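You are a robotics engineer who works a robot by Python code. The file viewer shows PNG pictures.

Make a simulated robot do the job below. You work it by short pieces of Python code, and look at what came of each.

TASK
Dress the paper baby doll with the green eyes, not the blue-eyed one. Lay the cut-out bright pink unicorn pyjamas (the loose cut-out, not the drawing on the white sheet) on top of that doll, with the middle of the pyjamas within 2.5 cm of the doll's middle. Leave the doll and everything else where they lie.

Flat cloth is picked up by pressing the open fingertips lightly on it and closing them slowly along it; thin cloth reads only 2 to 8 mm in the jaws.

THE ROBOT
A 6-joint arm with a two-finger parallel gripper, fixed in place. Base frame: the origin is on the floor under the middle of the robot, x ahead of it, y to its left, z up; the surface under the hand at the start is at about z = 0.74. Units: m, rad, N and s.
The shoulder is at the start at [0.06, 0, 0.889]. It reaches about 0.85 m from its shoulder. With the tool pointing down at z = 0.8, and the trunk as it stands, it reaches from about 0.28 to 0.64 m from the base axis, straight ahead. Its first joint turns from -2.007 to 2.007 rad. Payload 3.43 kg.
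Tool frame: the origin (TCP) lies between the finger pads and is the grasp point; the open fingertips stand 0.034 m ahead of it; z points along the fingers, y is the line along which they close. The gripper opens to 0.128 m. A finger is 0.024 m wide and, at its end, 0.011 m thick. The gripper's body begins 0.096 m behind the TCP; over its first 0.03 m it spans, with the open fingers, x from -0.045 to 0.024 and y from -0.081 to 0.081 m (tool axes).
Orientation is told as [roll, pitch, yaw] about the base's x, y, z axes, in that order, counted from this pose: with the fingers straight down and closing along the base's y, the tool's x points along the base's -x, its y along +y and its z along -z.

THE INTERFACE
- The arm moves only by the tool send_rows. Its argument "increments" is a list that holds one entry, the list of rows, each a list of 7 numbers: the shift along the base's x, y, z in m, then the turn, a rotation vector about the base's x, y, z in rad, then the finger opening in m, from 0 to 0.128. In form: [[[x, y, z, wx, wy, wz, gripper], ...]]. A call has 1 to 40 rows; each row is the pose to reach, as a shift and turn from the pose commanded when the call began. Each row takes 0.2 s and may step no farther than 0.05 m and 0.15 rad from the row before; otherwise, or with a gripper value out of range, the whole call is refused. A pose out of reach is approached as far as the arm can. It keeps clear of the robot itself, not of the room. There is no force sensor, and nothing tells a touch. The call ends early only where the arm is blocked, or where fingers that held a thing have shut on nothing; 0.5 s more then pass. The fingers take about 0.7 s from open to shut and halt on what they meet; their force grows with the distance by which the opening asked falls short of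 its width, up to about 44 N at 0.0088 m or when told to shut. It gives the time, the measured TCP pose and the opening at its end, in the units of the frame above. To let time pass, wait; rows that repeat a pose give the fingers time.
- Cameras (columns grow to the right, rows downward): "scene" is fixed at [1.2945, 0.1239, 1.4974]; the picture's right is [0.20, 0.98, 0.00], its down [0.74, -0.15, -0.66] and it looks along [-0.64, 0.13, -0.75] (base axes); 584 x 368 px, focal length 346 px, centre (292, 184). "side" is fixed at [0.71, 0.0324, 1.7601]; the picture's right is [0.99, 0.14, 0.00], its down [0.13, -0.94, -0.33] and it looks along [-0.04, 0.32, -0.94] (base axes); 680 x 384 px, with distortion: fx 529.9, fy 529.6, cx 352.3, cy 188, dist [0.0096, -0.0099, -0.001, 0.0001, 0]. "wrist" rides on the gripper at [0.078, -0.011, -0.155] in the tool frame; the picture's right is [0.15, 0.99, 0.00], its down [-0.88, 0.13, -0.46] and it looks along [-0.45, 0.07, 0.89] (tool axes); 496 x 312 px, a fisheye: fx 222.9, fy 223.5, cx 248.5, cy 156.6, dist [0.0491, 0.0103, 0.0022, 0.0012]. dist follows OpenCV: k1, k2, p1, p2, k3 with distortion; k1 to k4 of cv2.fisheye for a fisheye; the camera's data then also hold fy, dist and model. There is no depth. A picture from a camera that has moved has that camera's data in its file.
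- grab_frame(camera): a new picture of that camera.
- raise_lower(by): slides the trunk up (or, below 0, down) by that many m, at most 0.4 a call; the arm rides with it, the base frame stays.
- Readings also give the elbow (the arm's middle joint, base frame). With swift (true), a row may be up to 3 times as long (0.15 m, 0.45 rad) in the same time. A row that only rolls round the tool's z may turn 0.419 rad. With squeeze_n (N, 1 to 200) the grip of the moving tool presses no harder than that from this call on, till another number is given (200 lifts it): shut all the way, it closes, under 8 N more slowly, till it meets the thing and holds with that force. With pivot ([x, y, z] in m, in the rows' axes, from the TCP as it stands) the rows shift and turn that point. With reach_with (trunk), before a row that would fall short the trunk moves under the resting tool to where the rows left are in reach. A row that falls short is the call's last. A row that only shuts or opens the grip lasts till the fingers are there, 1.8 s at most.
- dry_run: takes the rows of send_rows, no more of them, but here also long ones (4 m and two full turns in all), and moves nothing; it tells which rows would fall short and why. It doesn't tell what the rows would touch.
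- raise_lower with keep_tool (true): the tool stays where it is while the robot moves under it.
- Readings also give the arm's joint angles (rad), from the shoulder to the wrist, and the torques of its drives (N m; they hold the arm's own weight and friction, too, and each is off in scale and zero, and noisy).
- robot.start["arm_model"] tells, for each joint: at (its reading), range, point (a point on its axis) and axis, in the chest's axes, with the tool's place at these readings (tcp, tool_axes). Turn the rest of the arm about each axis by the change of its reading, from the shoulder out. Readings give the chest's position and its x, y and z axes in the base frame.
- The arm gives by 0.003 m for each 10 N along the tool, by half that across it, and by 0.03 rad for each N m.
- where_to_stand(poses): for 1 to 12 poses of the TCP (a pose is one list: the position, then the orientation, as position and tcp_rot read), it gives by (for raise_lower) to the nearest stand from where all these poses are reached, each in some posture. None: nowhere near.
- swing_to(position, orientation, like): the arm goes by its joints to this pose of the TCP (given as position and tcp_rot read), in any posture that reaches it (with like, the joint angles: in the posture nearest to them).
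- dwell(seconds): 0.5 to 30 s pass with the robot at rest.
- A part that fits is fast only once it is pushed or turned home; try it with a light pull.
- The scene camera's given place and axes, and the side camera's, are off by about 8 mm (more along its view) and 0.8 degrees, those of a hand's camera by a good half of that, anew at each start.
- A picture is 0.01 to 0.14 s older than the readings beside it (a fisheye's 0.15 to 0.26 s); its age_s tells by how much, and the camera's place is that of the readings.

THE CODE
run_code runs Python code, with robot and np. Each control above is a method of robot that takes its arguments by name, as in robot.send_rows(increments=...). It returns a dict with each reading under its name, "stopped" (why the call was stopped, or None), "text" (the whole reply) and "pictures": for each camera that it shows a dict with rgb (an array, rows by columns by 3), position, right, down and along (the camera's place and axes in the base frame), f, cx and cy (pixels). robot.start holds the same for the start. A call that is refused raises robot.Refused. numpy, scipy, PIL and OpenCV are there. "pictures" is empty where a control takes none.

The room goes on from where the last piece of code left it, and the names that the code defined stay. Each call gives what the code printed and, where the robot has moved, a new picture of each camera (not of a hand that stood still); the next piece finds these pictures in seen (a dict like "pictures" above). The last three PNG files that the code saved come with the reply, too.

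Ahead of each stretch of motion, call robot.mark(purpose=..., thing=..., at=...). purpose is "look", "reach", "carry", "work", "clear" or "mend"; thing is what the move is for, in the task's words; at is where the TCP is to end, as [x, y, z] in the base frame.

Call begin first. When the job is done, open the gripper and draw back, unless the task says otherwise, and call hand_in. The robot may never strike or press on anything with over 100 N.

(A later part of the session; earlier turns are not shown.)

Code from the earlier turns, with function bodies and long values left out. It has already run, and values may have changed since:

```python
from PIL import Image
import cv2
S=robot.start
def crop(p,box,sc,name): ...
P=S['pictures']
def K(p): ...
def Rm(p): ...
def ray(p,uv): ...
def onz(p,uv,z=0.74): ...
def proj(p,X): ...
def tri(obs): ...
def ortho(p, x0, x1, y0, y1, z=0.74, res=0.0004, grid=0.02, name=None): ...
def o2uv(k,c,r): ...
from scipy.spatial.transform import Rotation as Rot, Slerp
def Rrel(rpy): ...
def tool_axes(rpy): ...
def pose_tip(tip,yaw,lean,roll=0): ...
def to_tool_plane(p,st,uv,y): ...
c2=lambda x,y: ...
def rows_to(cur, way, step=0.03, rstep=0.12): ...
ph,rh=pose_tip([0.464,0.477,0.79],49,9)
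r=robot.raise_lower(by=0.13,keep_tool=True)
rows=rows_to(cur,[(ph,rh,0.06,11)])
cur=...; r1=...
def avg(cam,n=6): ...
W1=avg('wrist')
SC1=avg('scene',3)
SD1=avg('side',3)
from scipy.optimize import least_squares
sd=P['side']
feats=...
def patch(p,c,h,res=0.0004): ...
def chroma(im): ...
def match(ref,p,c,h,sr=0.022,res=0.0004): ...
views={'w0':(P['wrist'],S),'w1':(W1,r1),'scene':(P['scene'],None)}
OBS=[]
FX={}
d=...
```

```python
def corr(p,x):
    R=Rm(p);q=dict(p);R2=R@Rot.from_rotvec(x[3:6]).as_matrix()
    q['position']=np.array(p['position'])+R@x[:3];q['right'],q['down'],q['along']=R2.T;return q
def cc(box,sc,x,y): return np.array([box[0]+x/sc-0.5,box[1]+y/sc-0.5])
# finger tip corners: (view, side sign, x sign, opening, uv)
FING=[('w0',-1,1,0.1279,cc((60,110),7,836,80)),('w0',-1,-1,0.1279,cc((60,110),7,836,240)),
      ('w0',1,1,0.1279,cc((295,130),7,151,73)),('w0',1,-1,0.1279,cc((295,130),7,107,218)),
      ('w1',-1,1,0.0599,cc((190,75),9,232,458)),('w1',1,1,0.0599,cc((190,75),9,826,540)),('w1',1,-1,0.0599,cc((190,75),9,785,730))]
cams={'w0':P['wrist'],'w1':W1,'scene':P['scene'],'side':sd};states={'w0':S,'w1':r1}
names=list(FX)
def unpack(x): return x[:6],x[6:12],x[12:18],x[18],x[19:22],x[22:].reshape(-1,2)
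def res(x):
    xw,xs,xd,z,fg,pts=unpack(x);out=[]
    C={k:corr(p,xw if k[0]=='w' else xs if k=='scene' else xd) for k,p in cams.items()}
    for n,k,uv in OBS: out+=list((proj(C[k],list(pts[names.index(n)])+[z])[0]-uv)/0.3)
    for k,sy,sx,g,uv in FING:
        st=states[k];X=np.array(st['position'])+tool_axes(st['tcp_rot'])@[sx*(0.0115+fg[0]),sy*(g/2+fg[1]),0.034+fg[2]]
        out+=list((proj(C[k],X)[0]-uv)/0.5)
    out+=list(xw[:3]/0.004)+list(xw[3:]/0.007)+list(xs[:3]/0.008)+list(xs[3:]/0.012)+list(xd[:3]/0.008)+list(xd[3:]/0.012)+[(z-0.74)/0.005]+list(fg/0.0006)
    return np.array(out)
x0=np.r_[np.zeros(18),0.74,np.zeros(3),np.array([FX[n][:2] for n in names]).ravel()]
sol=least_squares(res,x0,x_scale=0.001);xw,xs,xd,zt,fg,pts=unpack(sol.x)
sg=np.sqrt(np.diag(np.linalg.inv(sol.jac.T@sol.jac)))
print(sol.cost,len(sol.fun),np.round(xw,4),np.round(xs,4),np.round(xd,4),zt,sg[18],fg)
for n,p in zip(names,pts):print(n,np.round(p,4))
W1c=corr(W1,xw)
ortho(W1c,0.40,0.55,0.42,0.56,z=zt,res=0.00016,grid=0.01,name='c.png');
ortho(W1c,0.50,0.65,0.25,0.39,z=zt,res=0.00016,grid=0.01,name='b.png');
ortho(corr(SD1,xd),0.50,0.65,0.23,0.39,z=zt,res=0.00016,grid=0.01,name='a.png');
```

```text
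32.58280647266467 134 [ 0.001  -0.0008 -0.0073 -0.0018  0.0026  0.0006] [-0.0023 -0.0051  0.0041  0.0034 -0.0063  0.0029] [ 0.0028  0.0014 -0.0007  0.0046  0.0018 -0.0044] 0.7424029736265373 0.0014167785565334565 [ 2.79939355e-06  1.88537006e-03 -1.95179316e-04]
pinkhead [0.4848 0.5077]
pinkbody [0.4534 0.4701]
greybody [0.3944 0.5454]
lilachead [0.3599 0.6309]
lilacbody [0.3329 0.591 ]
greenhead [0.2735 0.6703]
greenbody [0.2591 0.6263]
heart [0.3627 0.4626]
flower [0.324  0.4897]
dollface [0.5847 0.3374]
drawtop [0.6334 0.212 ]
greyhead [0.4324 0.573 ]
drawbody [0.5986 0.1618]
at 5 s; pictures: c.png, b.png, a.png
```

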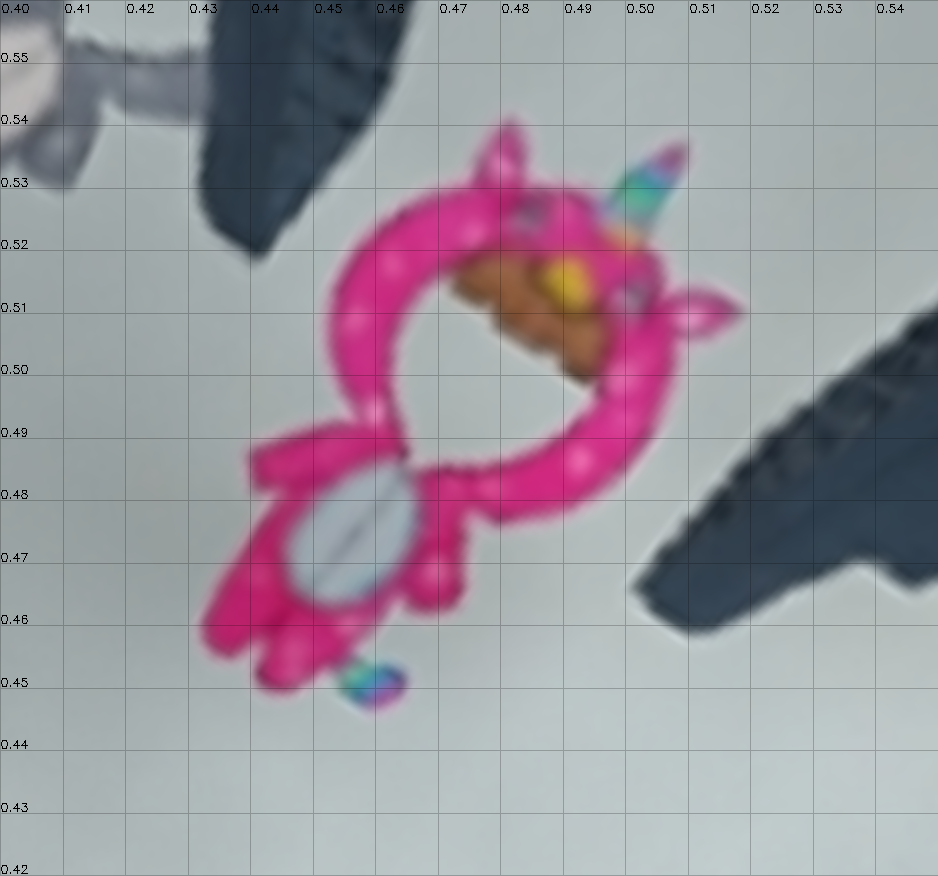

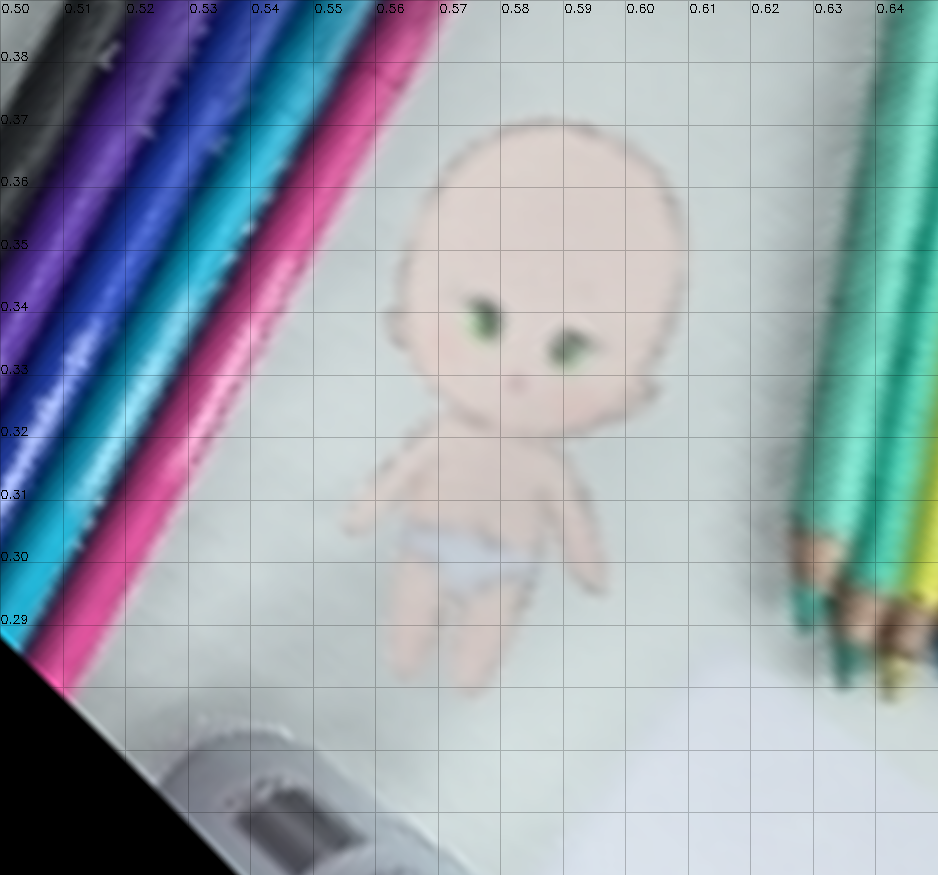

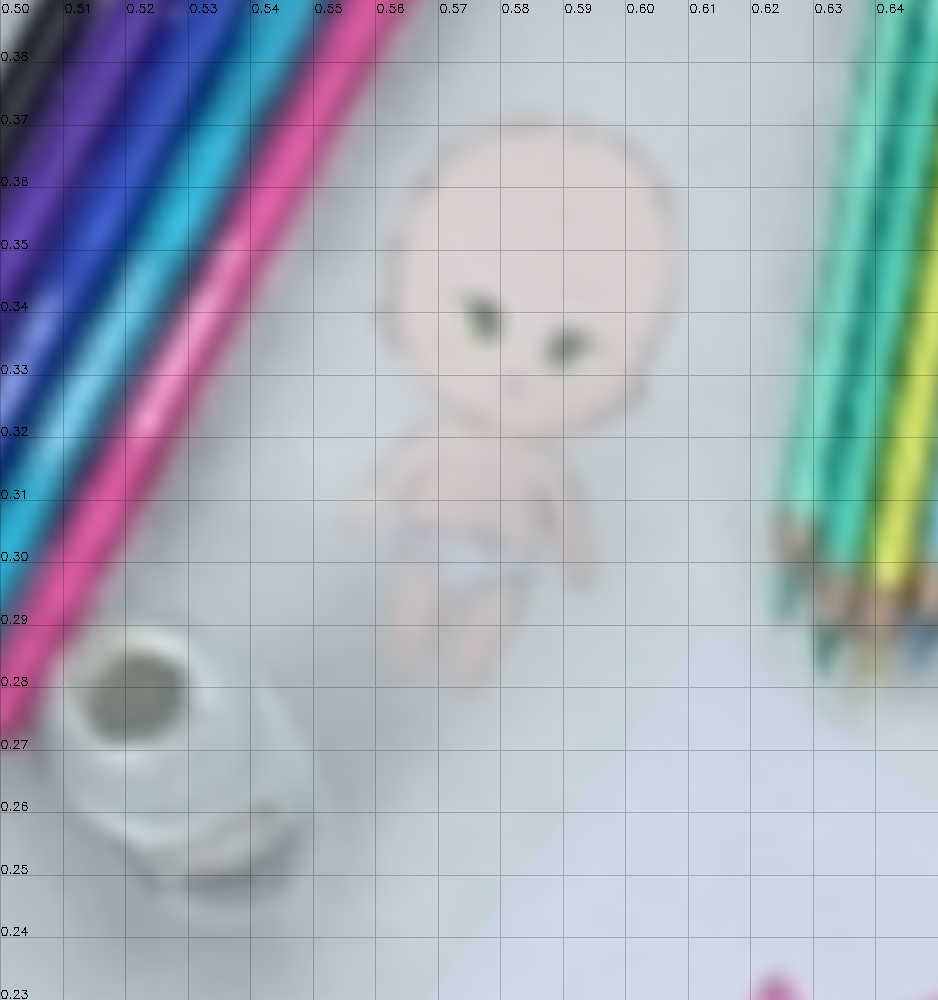

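```python
print(np.round(sol.fun[2*len(OBS):2*len(OBS)+14].reshape(-1,2)*0.5,2))
for k,sy,sx,g,uv in FING:
    st=states[k];A=tool_axes(st['tcp_rot']);o=(cams[k]['position']-np.array(st['position']))@A;d=(ray(cams[k],uv)@A)[0]
    print(k,sy,sx,g,np.round(o+d*(0.034-o[2])/d[2],4),np.round(o,4))
def res2(x):
    xw,xs,xd,z,fg,pts=unpack(x[:-2]);out=[]
    C={k:corr(p,xw if k[0]=='w' else xs if k=='scene' else xd) for k,p in cams.items()}
    for n,k,uv in OBS: out+=list((proj(C[k],list(pts[names.index(n)])+[z])[0]-uv)/0.3)
    for k,sy,sx,g,uv in FING:
        st=states[k];X=np.array(st['position'])+tool_axes(st['tcp_rot'])@[sx*(0.0115+fg[0]),sy*(g/2+x[-2+(k=='w1')]),0.034+fg[2]]
        out+=list((proj(C[k],X)[0]-uv)/0.5)
    out+=list(xw[:3]/0.004)+list(xw[3:]/0.007)+list(xs[:3]/0.008)+list(xs[3:]/0.012)+list(xd[:3]/0.008)+list(xd[3:]/0.012)+[(z-0.74)/0.005]+list(fg/0.0006)+list(x[-2:]/0.003)
    return np.array(out)
sol2=least_squares(res2,np.r_[x0,0,0],x_scale=0.001);u=unpack(sol2.x[:-2])
sg=np.sqrt(np.diag(np.linalg.inv(sol2.jac.T@sol2.jac)))
print(sol2.cost,[np.round(v,4) for v in u],sol2.x[-2:],sg[18])
crop(SC1,(320,60,390,150),11,'a.png')
```

```text
[[ 0.84  0.96]
 [ 0.39  0.27]
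 [-0.31  0.66]
 [-0.1   0.55]
 [-1.1  -0.67]
 [-0.31 -0.7 ]
 [-0.49 -0.43]]
w0 -1 1 0.1279 [ 0.0107 -0.066   0.034 ] [ 0.0798 -0.0122 -0.1551]
w0 -1 -1 0.1279 [-0.0122 -0.0656  0.034 ] [ 0.0798 -0.0122 -0.1551]
w0 1 1 0.1279 [0.0106 0.0625 0.034 ] [ 0.0798 -0.0122 -0.1551]
w0 1 -1 0.1279 [-0.0117  0.0622  0.034 ] [ 0.0798 -0.0122 -0.1551]
w1 -1 1 0.0599 [ 0.0093 -0.0312  0.034 ] [ 0.0791 -0.0107 -0.1568]
w1 1 1 0.0599 [0.0092 0.0299 0.034 ] [ 0.0791 -0.0107 -0.1568]
w1 1 -1 0.0599 [-0.0128  0.03    0.034 ] [ 0.0791 -0.0107 -0.1568]
23.83059362349616 [array([ 0.0019, -0.0008, -0.0104, -0.0026, -0.0015,  0.0007]), array([-0.0033, -0.0077,  0.0037,  0.0037, -0.0072,  0.0043]), array([ 0.0003, -0.0006, -0.0029,  0.0023,  0.0028, -0.0035]), np.float64(0.7457), array([ 0.0002, -0.    ,  0.0001]), array([[0.4839, 0.5059],
       [0.4524, 0.4684],
       [0.3938, 0.5435],
       [0.3596, 0.6286],
       [0.3326, 0.5889],
       [0.2738, 0.6678],
       [0.2593, 0.624 ],
       [0.362 , 0.461 ],
       [0.3236, 0.4881],
       [0.5835, 0.3357],
       [0.632 , 0.2103],
       [0.4318, 0.5709],
       [0.5973, 0.1605]])] [0.00333156 0.00224639] 0.0016271541441107878
at 5 s; pictures: a.png
```

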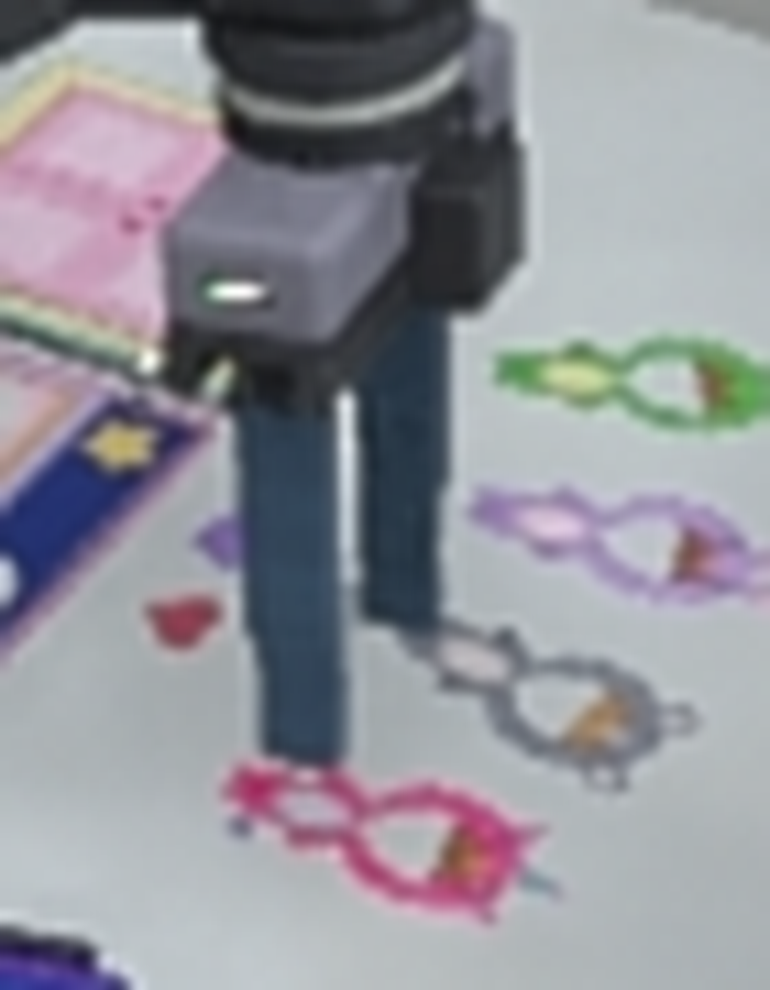

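```python
wv=['w0','w1']
cmd={'w0':(np.array([0.4277,0.2783,1.011]),[0,0,0]),'w1':(ph,rh)}
Mt=np.mean([(cams[k]['position']-cmd[k][0])@tool_axes(cmd[k][1]) for k in wv],axis=0)
MR=Rot.from_matrix([tool_axes(cmd[k][1]).T@Rm(cams[k]) for k in wv]).mean().as_matrix()
for k in wv: print((cams[k]['position']-cmd[k][0])@tool_axes(cmd[k][1]),Rot.from_matrix(MR.T@tool_axes(cmd[k][1]).T@Rm(cams[k])).as_rotvec())
def toolcam(xw):
    q=dict(W1);q['position']=Mt;q['right'],q['down'],q['along']=MR.T;return corr(q,xw)
def fit():
    nw=len(wv)
    def res3(x):
        xw,xs,xd,z,fg,pts=unpack(x[:-6*nw]);e=x[-6*nw:].reshape(-1,6);out=[]
        C={k:corr(p,xw+e[wv.index(k)] if k[0]=='w' else xs if k=='scene' else xd) for k,p in cams.items()}
        for n,k,uv in OBS: out+=list((proj(C[k],list(pts[names.index(n)])+[z])[0]-uv)/0.25)
        T=toolcam(xw)
        for k,sy,sx,g,uv in FING: out+=list((proj(T,[sx*(0.0115+fg[0]),sy*(g/2+fg[1]),0.034+fg[2]])[0]-uv)/0.5)
        out+=list(xw[:3]/0.005)+list(xw[3:]/0.008)+list(xs[:3]/0.008)+list(xs[3:]/0.012)+list(xd[:3]/0.008)+list(xd[3:]/0.012)+[(z-0.74)/0.008]+list(fg/0.0005)+list((e/[.0008,.0008,.0008,.0015,.0015,.0015]).ravel())
        return np.array(out)
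    s=least_squares(res3,np.r_[x0,np.zeros(6*nw)],x_scale=0.001);u=unpack(s.x[:-6*nw]);e=s.x[-6*nw:].reshape(-1,6)
    sg=np.sqrt(np.diag(np.linalg.inv(s.jac.T@s.jac)))
    print('cost',s.cost,[np.round(v,4) for v in u[:5]],'sz',sg[18]);print(np.round(e,4));print(np.round(u[5][[0,1,9]],4))
    print(np.round(s.fun[2*len(OBS):2*len(OBS)+2*len(FING)]*0.5,2))
    return u,e
u,e=fit()
```

```text
[ 0.0795 -0.0112 -0.1559] [-0.00011143 -0.00041357 -0.0008995 ]
[ 0.07811976 -0.01045236 -0.15666806] [0.00011143 0.00041357 0.0008995 ]
cost 10.202691808154775 [array([ 0.001 , -0.0013, -0.0012,  0.0005, -0.0024,  0.0015]), array([-0.0037, -0.0017,  0.0036,  0.0009, -0.0054,  0.004 ]), array([ 0.0016, -0.0005,  0.0003,  0.0001,  0.0056, -0.003 ]), np.float64(0.7362), array([-0.0002,  0.0005, -0.0001])] sz 0.002015356949942823
[[ 0.0007  0.0008 -0.0004 -0.0012  0.0022 -0.0006]
 [-0.     -0.0011  0.      0.0014 -0.0018  0.0005]]
[[0.4875 0.5077]
 [0.4558 0.4702]
 [0.5873 0.3368]]
[ 0.21  0.15 -0.18 -0.33 -0.27 -0.23 -0.04 -0.06  0.11  0.06  0.07 -0.04
 -0.17  0.55]
at 5 s; pictures: none, as the robot has not moved
```

```python
p2,rp2=pose_tip([0.462,0.4805,0.753],53,7)
print(np.linalg.norm(p2-0.251*tool_axes(rp2)[:,2]-[0.06,0,1.019]))
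rows=rows_to(cur,[(p2,rp2,0.054,4)])
d=robot.dry_run(increments=[rows]);print(d['text'])
if 'every row' in d['text']:
    r2=robot.send_rows(increments=[rows]);print(r2['text']);cur=(p2,rp2,0.054)
    W2=avg('wrist')
    crop(W2,(190,85,310,195),9,'a.png')
    print({a:b for a,b in W2.items() if a!='rgb'})
```

```text
0.5920410703699345
every row is in reach
time_s: 6.3
position: [0.4604, 0.4762, 0.7871]
tcp_rot: [-0.002, -0.127, 0.92]
gripper_width: 0.0539
joint angles: [-0.871, 1.216, 0.0, 0.642, 0.005, 1.155, -0.051]
joint torques: [-0.45, -15.4, 0.08, -5.35, 0.06, -0.05, 0.13]
elbow: [0.2478, 0.2218, 1.0891]
joints allow a turn about the tool's z of: [2.967, -2.967]
trunk travel left (down, up): [-0.699, 0.291]
chest position: [0.0008, 0.0007, 1.0196]
chest axes: [[1.0, 0.0, 0.0], [0.0, 1.0, 0.0001], [0.0, -0.0001, 1.0]]
{'position': array([0.4108, 0.3939, 0.9313]), 'right': array([-0.8746,  0.4844, -0.0197]), 'down': array([0.3906, 0.7283, 0.5631]), 'along': array([ 0.2871,  0.4848, -0.8262]), 'f': 222.9, 'cx': 248.5, 'cy': 156.6, 'fy': 223.5, 'dist': array([0.0491, 0.0103, 0.0022, 0.0012]), 'model': 'fisheye', 'age_s': 0.186}
at 6 s; pictures: scene, wrist, side, a.png
```

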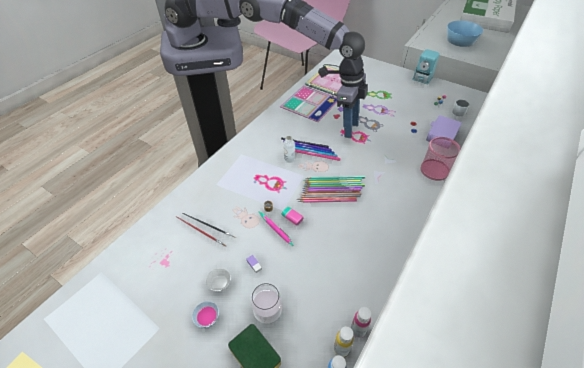

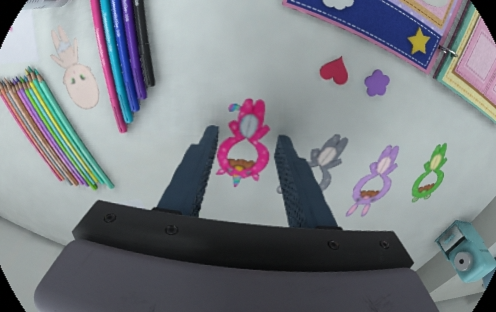

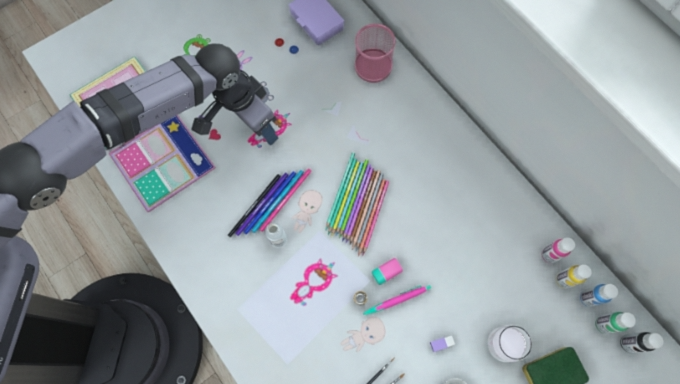

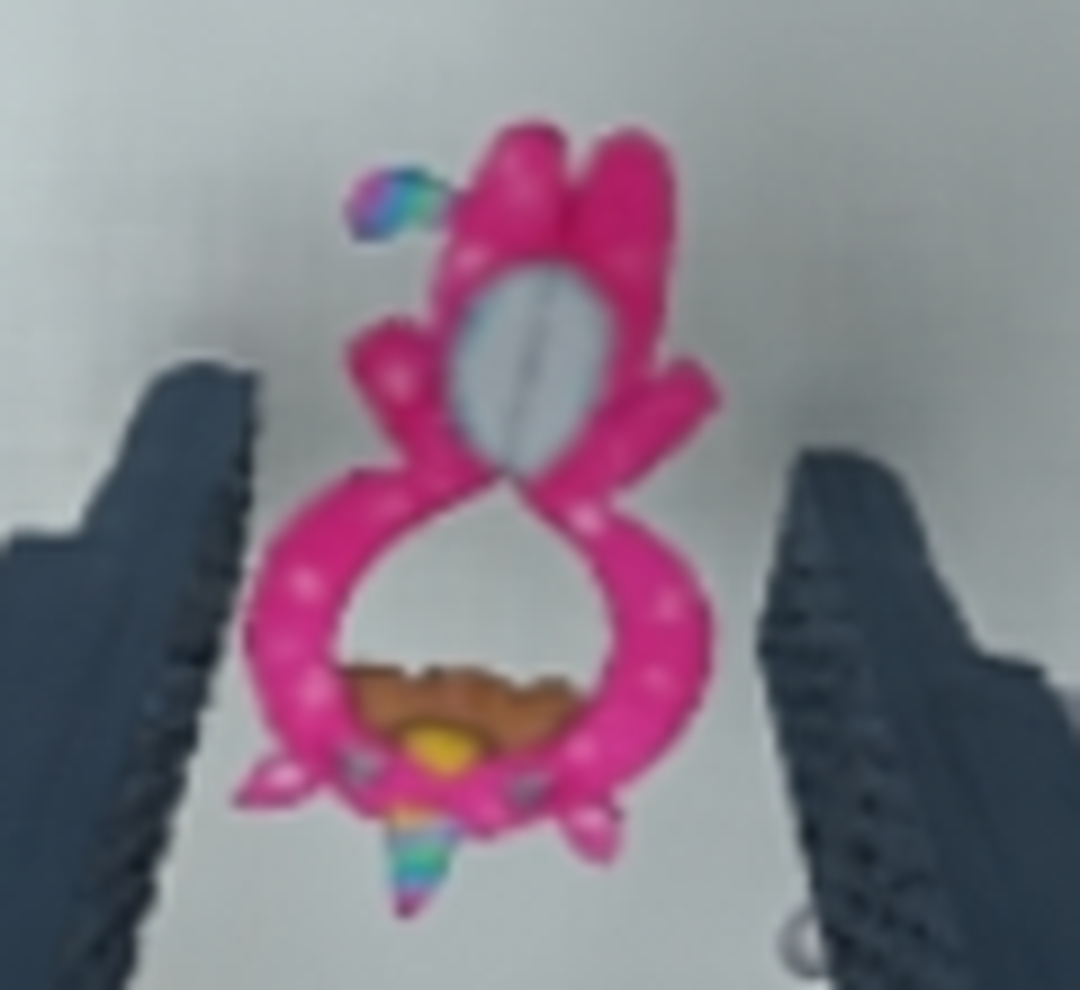

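```python
def addview(k,W,ref=None):
    cams[k]=W
    if k not in wv: wv.append(k)
    for n,(uu,vv,h) in feats.items():
        o=[uv for nn,kk,uv in OBS if nn==n and kk=='w1']
        if not o or n=='drawtop': continue
        c=onz(W1,o[0])[0];d,q=match(W1,W,c,h)
        print(n,None if d is None else np.round(d[:2]*1000,1),round(float(q),2))
        if q>0.9: OBS.append((n,k,proj(W,c+d)[0]))
addview('w2',W2)
FING+=[('w2',-1,1,0.0539,cc((190,85),9,262,370)),('w2',1,1,0.0539,cc((190,85),9,799,447)),('w2',1,-1,0.0539,cc((190,85),9,757,640))]
u,e=fit()
def overlay(Wc,z,p,rpy,g,box,name,res=0.00016):
    raw,im=ortho(Wc,*box,z=z,res=res,grid=0.01)
    A=tool_axes(rpy)
    for s in(-1,1):
        Q=np.array([p+A@[a*0.012,s*(g/2+b),0.034] for a,b in[(1,0),(1,.011),(-1,.011),(-1,0)]])
        cv2.polylines(im,[np.int32(np.c_[(Q[:,0]-box[0])/res,(box[3]-Q[:,1])/res])],True,(255,255,0),2)
    Image.fromarray(im).save(name)
overlay(corr(W2,u[0]+e[2]),u[3],p2,rp2,0.054,(0.40,0.55,0.42,0.56),'a.png')
```

```text
pinkhead [ 0.1 -1.8] 0.99
pinkbody [ 0.4 -1.1] 1.0
greybody [ 1.3 -2. ] 0.99
lilachead [ 2.3 -3.5] 0.99
lilacbody [ 2.5 -2.6] 0.99
greenhead [ 3.7 -4. ] 0.99
greenbody [ 3.9 -3. ] 0.99
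heart [ 1.4 -0.7] 1.0
flower [ 2.1 -1. ] 0.99
dollface [-1.  -0.3] 0.99
cost 12.596959869483571 [array([ 0.0008, -0.0016, -0.0013, -0.0008, -0.0015,  0.0015]), array([-0.004 , -0.0004,  0.0017,  0.0009, -0.0047,  0.0041]), array([ 0.0026, -0.    , -0.0012,  0.0005,  0.0058, -0.0027]), np.float64(0.7353), array([-0.0002,  0.0006, -0.0001])] sz 0.0017255392845606375
[[ 0.0007  0.0009 -0.0003 -0.0012  0.002  -0.0001]
 [-0.     -0.0008  0.0006  0.0014 -0.0027  0.0007]
 [ 0.0002 -0.0003 -0.0007 -0.      0.0013 -0.0006]]
[[0.4883 0.5085]
 [0.4565 0.4709]
 [0.5882 0.3371]]
[ 0.19  0.12 -0.2  -0.38 -0.25 -0.24 -0.03 -0.1   0.09  0.04  0.11 -0.05
 -0.14  0.51  0.02  0.23 -0.05 -0.18 -0.06  0.11]
at 6 s; pictures: a.png
```

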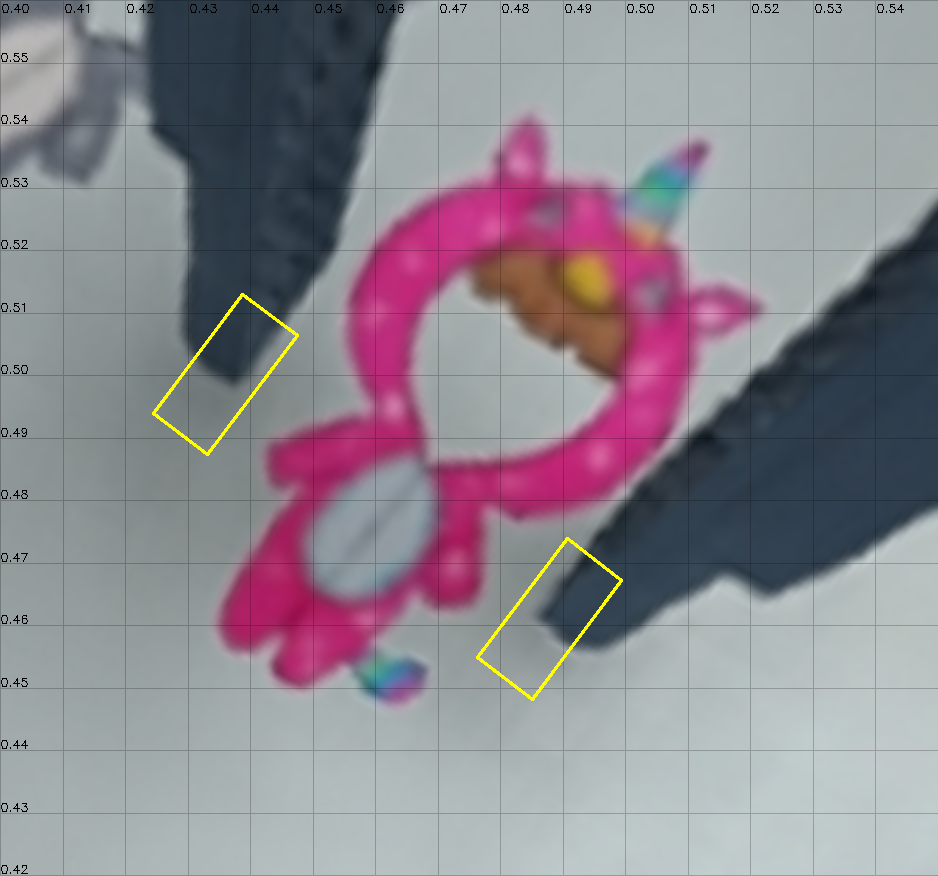

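```python
def go(p,rpy,g,n,**kw):
    global cur
    rows=rows_to(cur,[(p,rpy,g,n)])
    r=robot.send_rows(increments=[rows],**kw);cur=(np.array(p),rpy,g)
    print('cmd',np.round(p,4),'| pos',r['position'],r['tcp_rot'],'g',r['gripper_width'],'\n q',r['joint angles'],'tau',r['joint torques'],r['chest position'],r['stopped'])
    return r
def fk(r):
    m=S['arm_model'];p=np.array(m['tcp']);A=np.array(m['tool_axes']).T
    for i in range(6,-1,-1):
        R=Rot.from_rotvec(np.array(m['axis'][i])*(r['joint angles'][i]-m['at'][i])).as_matrix();c=np.array(m['point'][i]);p=c+R@(p-c);A=R@A
    return p+np.array(r['chest position'])
print(fk(r1),fk(r2))
p3,rp3=pose_tip([0.463,0.4815,0.7385],54,7)
r3=go(p3,rp3,0.054,4);print(fk(r3))
W3=avg('wrist');crop(W3,(190,85,310,195),9,'a.png')
def locate(W,ref,z):
    # camera shift from a calibrated reference view, from the flat features
    X=[];U=[]
    for n,(uu,vv,h) in feats.items():
        if n.startswith('draw') or n=='greyhead': continue
        o=[uv for nn,kk,uv in OBS if nn==n and kk=='w2']
        c=onz(W2,o[0])[0];d,q=match(W2,W,c,h)
        if q>0.93: X.append(onz(ref,o[0],z)[0]);U.append(proj(W,c+d)[0])
    s=least_squares(lambda x:(proj(corr(W,x),X)-U).ravel(),np.zeros(6),x_scale=0.001)
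    C=corr(W,s.x);T=toolcam(u[0]);A=Rm(C)@Rm(T).T;p=C['position']-A@T['position']
    print('n',len(X),'rms',np.std(s.fun).round(3),'tcp by picture',np.round(p,4),'low corners',[np.round(p+A@[0.012,sy*0.03,0.034],4) for sy in(-1,1)])
    return C
W2c=corr(W2,u[0]+e[2]);locate(W2,W2c,u[3]);C3=locate(W3,W2c,u[3])
```

```text
[0.46111822 0.47446822 0.82355646] [0.46135159 0.47823344 0.78879046]
cmd [0.4606 0.4781 0.7722] | pos [0.4607, 0.4781, 0.7758] [0.0, -0.125, 0.937] g 0.054 
 q [-0.869, 1.255, 0.0, 0.609, 0.009, 1.152, -0.07] tau [-0.77, -13.3, 0.46, -4.81, 0.23, -0.59, -0.03] [0.0005, 0.0003, 1.0197] None
[0.46224903 0.47873691 0.77561225]
n 10 rms 0.007 tcp by picture [0.4613 0.4778 0.7867] low corners [array([0.4806, 0.4536, 0.7515]), array([0.4328, 0.4899, 0.7514])]
n 10 rms 0.038 tcp by picture [0.4625 0.4787 0.7732] low corners [array([0.4823, 0.4548, 0.7379]), array([0.4339, 0.4903, 0.7379])]
at 7 s; pictures: scene, wrist, side, a.png
```

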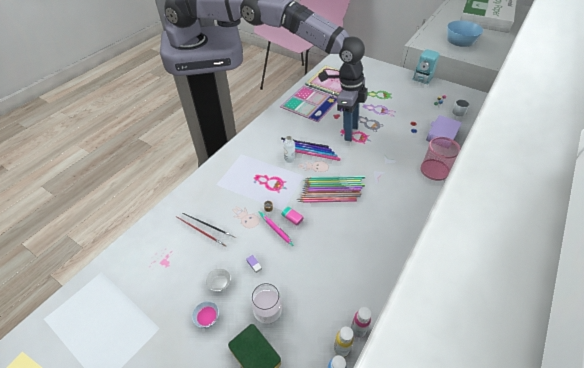

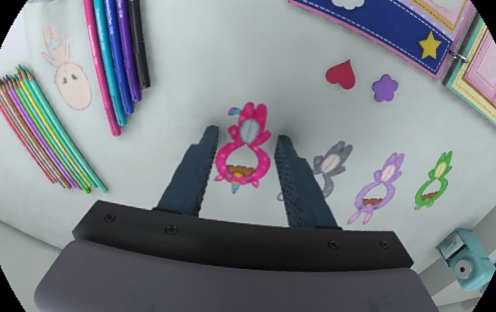

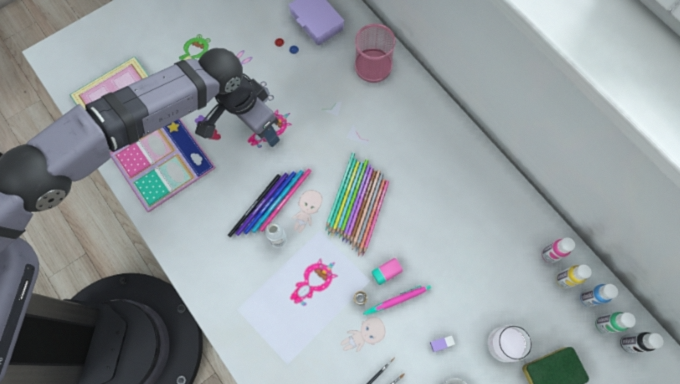

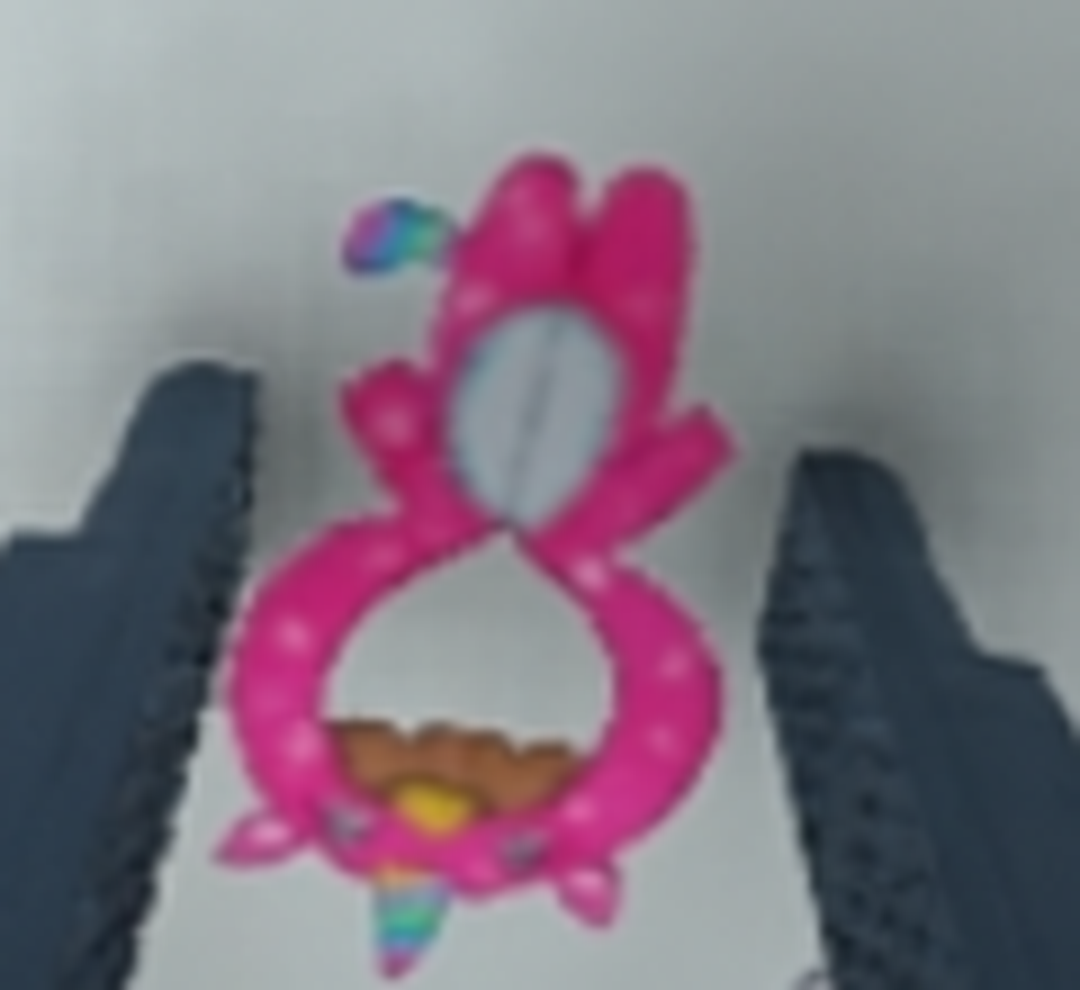

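```python
uh=np.array([np.cos(np.radians(54)),np.sin(np.radians(54)),0]);vh=np.array([-uh[1],uh[0],0])
dp=-0.0027*uh+0.0007*vh
gs=[0.051,0.048,0.045,0.042,0.039,0.036,0.033,0.030]
rows=[[float(v) for v in list(dp*min(1,(i+1)/2))+[0,0,0,g]] for i,g in enumerate(gs)]
r4=robot.send_rows(increments=[rows],squeeze_n=7);print(r4['text']);cur=(p3+dp,rp3,0.030)
print(fk(r4))
W4=avg('wrist');crop(W4,(190,85,310,195),9,'a.png');C4=locate(W4,W2c,u[3])
```

```text
time_s: 15.2
position: [0.4601, 0.4774, 0.7761]
tcp_rot: [0.0, -0.133, 0.944]
gripper_width: 0.0306
joint angles: [-0.871, 1.227, 0.0, 0.667, 0.01, 1.117, -0.079]
joint torques: [0.06, -11.97, 0.29, -2.95, -0.09, 0.29, 0.01]
elbow: [0.2458, 0.2222, 1.0884]
joints allow a turn about the tool's z of: [2.967, -2.793]
trunk travel left (down, up): [-0.699, 0.291]
chest position: [0.0005, 0.0006, 1.0196]
chest axes: [[1.0, 0.0, 0.0004], [0.0, 1.0, 0.0003], [-0.0004, -0.0003, 1.0]]
[0.45967702 0.47822    0.77488183]
n 8 rms 0.034 tcp by picture [0.4604 0.478  0.7732] low corners [array([0.4805, 0.4544, 0.7379]), array([0.4318, 0.4895, 0.7379])]
at 15 s; pictures: scene, wrist, side, a.png
```

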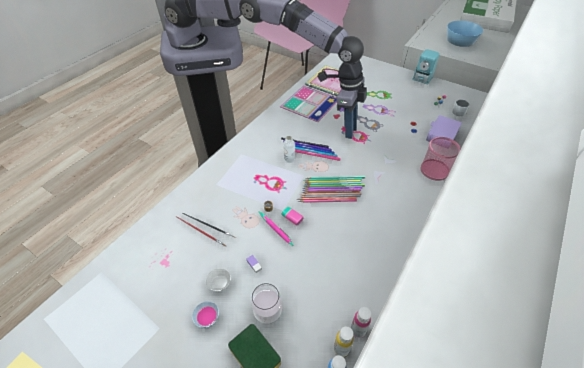

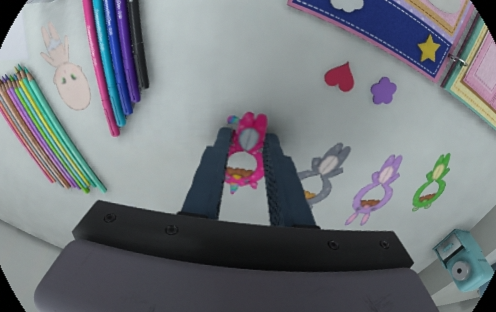

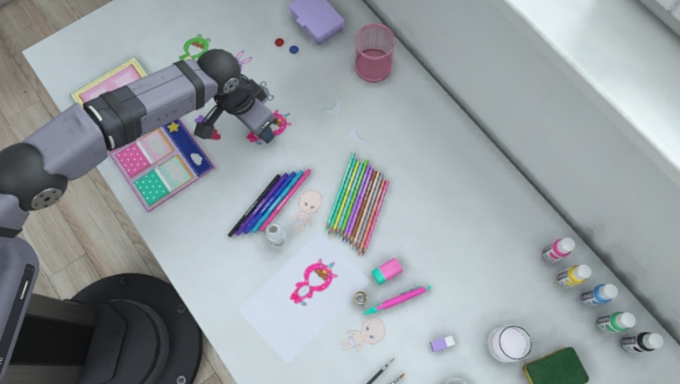

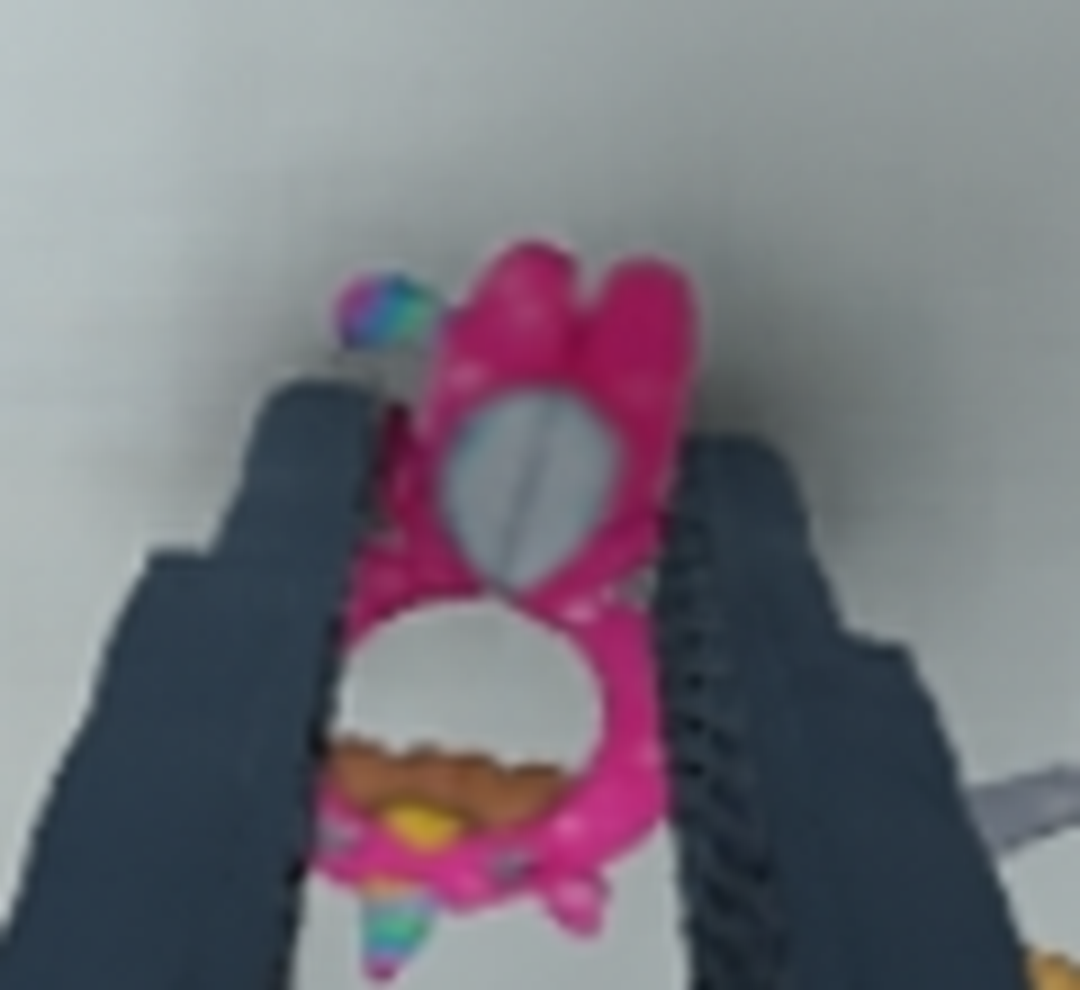

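```python
crop(avg('scene',4),(325,105,385,155),14,'b.png')
gs=[0.0265,0.023,0.0195,0.016,0.0125,0.009,0.0055,0.0]
rows=[[0,0,0,0,0,0,g] for g in gs]
r5=robot.send_rows(increments=[rows],squeeze_n=9);print(r5['text']);cur=(cur[0],rp3,0.0)
W5=avg('wrist');crop(W5,(190,85,310,205),8,'a.png')
crop(avg('scene',4),(325,105,385,155),14,'c.png')
```

```text
time_s: 18.7
position: [0.4579, 0.4768, 0.7748]
tcp_rot: [-0.002, -0.124, 0.944]
gripper_width: 0.0089
joint angles: [-0.871, 1.23, 0.0, 0.656, 0.009, 1.131, -0.077]
joint torques: [0.09, -14.0, 0.77, -4.72, 0.03, -0.28, 0.04]
elbow: [0.2488, 0.2242, 1.0887]
joints allow a turn about the tool's z of: [2.967, -2.793]
trunk travel left (down, up): [-0.699, 0.291]
chest position: [0.0007, 0.0007, 1.0196]
chest axes: [[1.0, 0.0, 0.0001], [0.0, 1.0, 0.0001], [-0.0001, -0.0001, 1.0]]
stopped in row 6: the held thing left the tool; the commanded pose is now the measured one
at 19 s; pictures: scene, wrist, side, b.png, a.png, c.png
```

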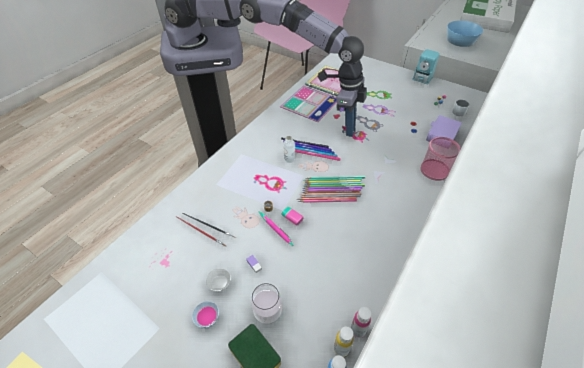

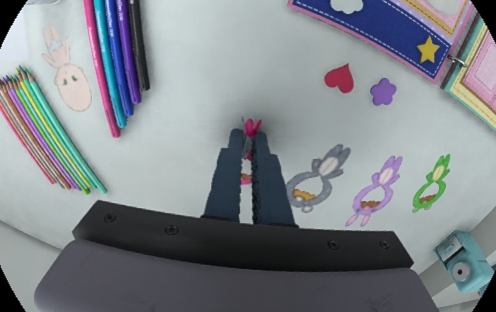

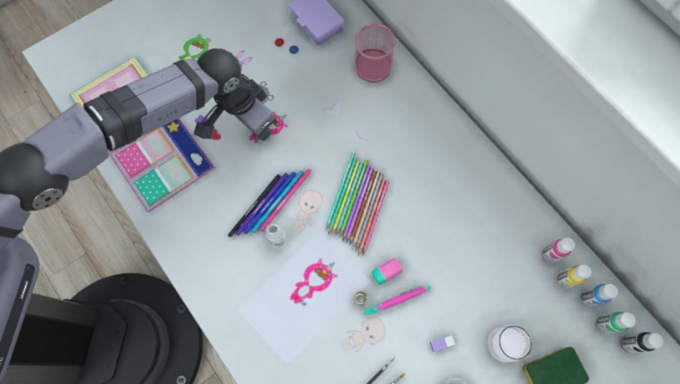

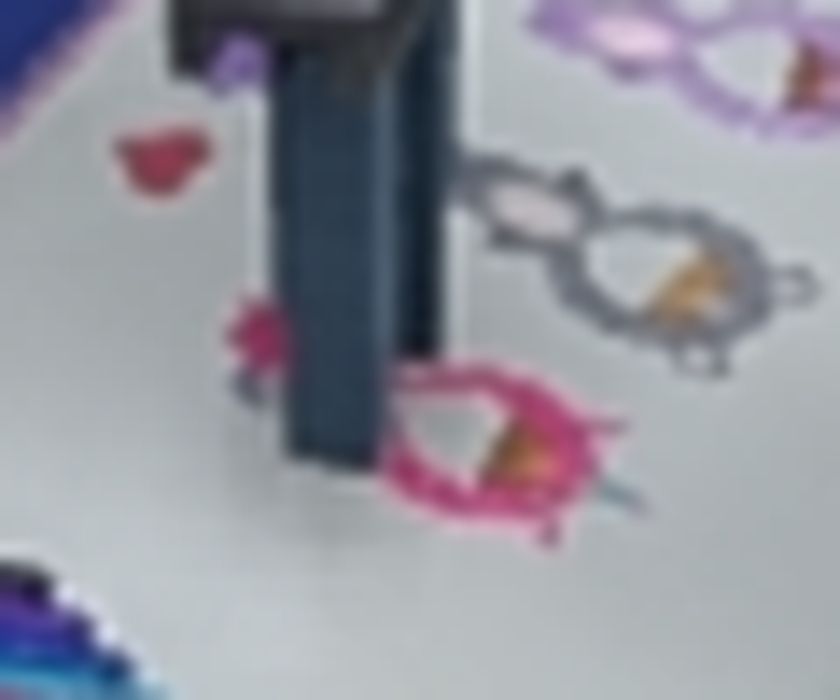

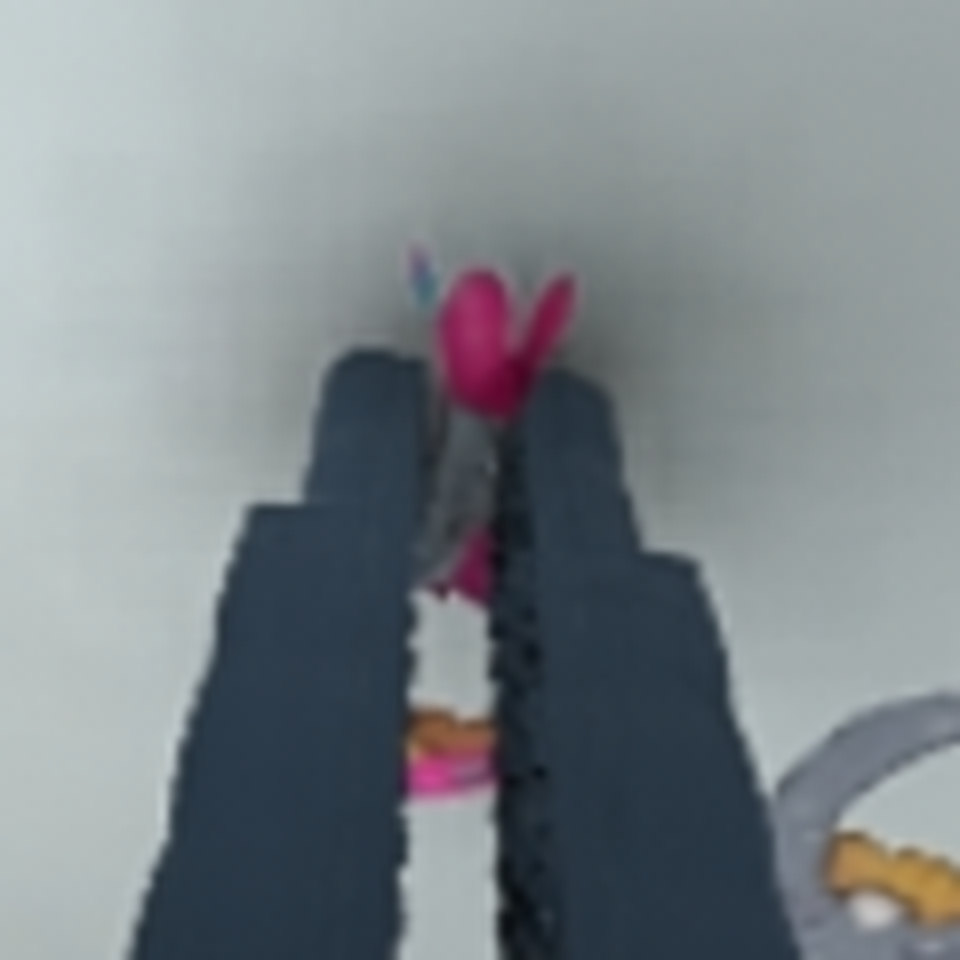

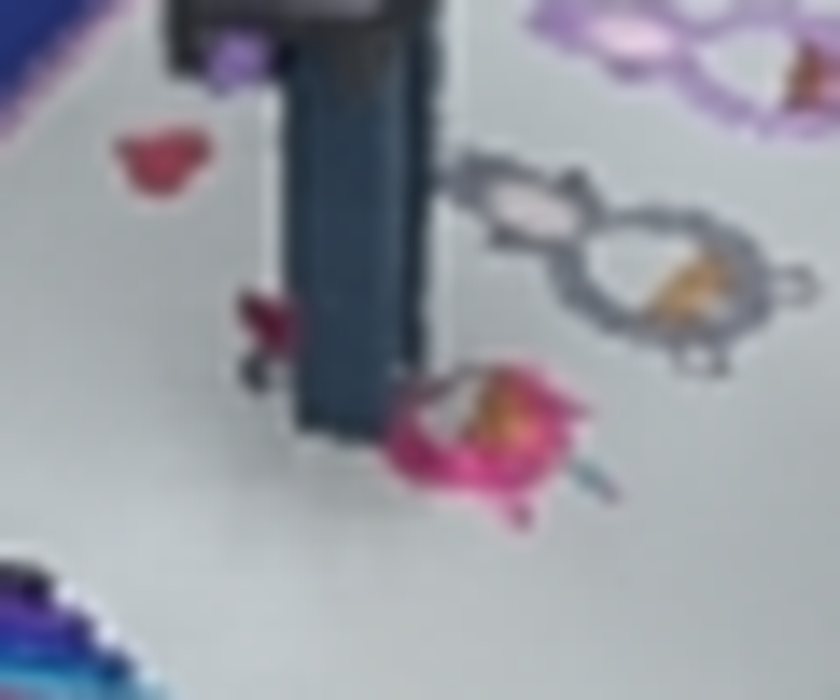

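```python
r6=robot.send_rows(increments=[[[0,0,0,0,0,0,0.002]]],squeeze_n=9);print(r6['text'])
W6=avg('wrist',3);crop(W6,(190,85,310,205),8,'b.png')
pm=(np.array(r6['position'])+np.array(r5['position'])+2*(fk(r6)-[0.0012,0.001,0]))/4
print(pm)
cur=(pm,rp3,0.002)
robot.mark(purpose='carry',thing='cut-out bright pink unicorn pyjamas',at=[0.578,0.308,0.778])
p7,rp7=pose_tip([0.468,0.472,0.79],55,7)
r7=go(p7,rp7,0.002,5)
W7=avg('wrist',3);crop(W7,(190,85,310,205),8,'a.png')
crop(avg('scene',4),(320,100,380,150),14,'c.png')
```

```text
time_s: 19.1
position: [0.459, 0.4773, 0.7758]
tcp_rot: [-0.002, -0.125, 0.945]
gripper_width: 0.0041
joint angles: [-0.871, 1.234, 0.0, 0.649, 0.009, 1.133, -0.077]
joint torques: [-0.05, -14.19, 0.26, -4.01, 0.16, -0.09, -0.06]
elbow: [0.2481, 0.2247, 1.0817]
joints allow a turn about the tool's z of: [2.967, -2.793]
trunk travel left (down, up): [-0.699, 0.291]
chest position: [0.0007, 0.0007, 1.0196]
chest axes: [[1.0, 0.0, 0.0001], [0.0, 1.0, 0.0001], [-0.0001, -0.0001, 1.0]]
[0.45860948 0.4770766  0.77563194]
cmd [0.4656 0.4686 0.8237] | pos [0.4659, 0.4691, 0.8237] [-0.001, -0.125, 0.962] g 0.004 
 q [-0.852, 1.161, 0.0, 0.635, 0.014, 1.222, -0.115] tau [-0.01, -14.33, 0.2, -5.42, 0.1, -0.12, 0.06] [0.0008, 0.0008, 1.0196] None
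at 21 s; pictures: scene, wrist, side, b.png, a.png, c.png
```

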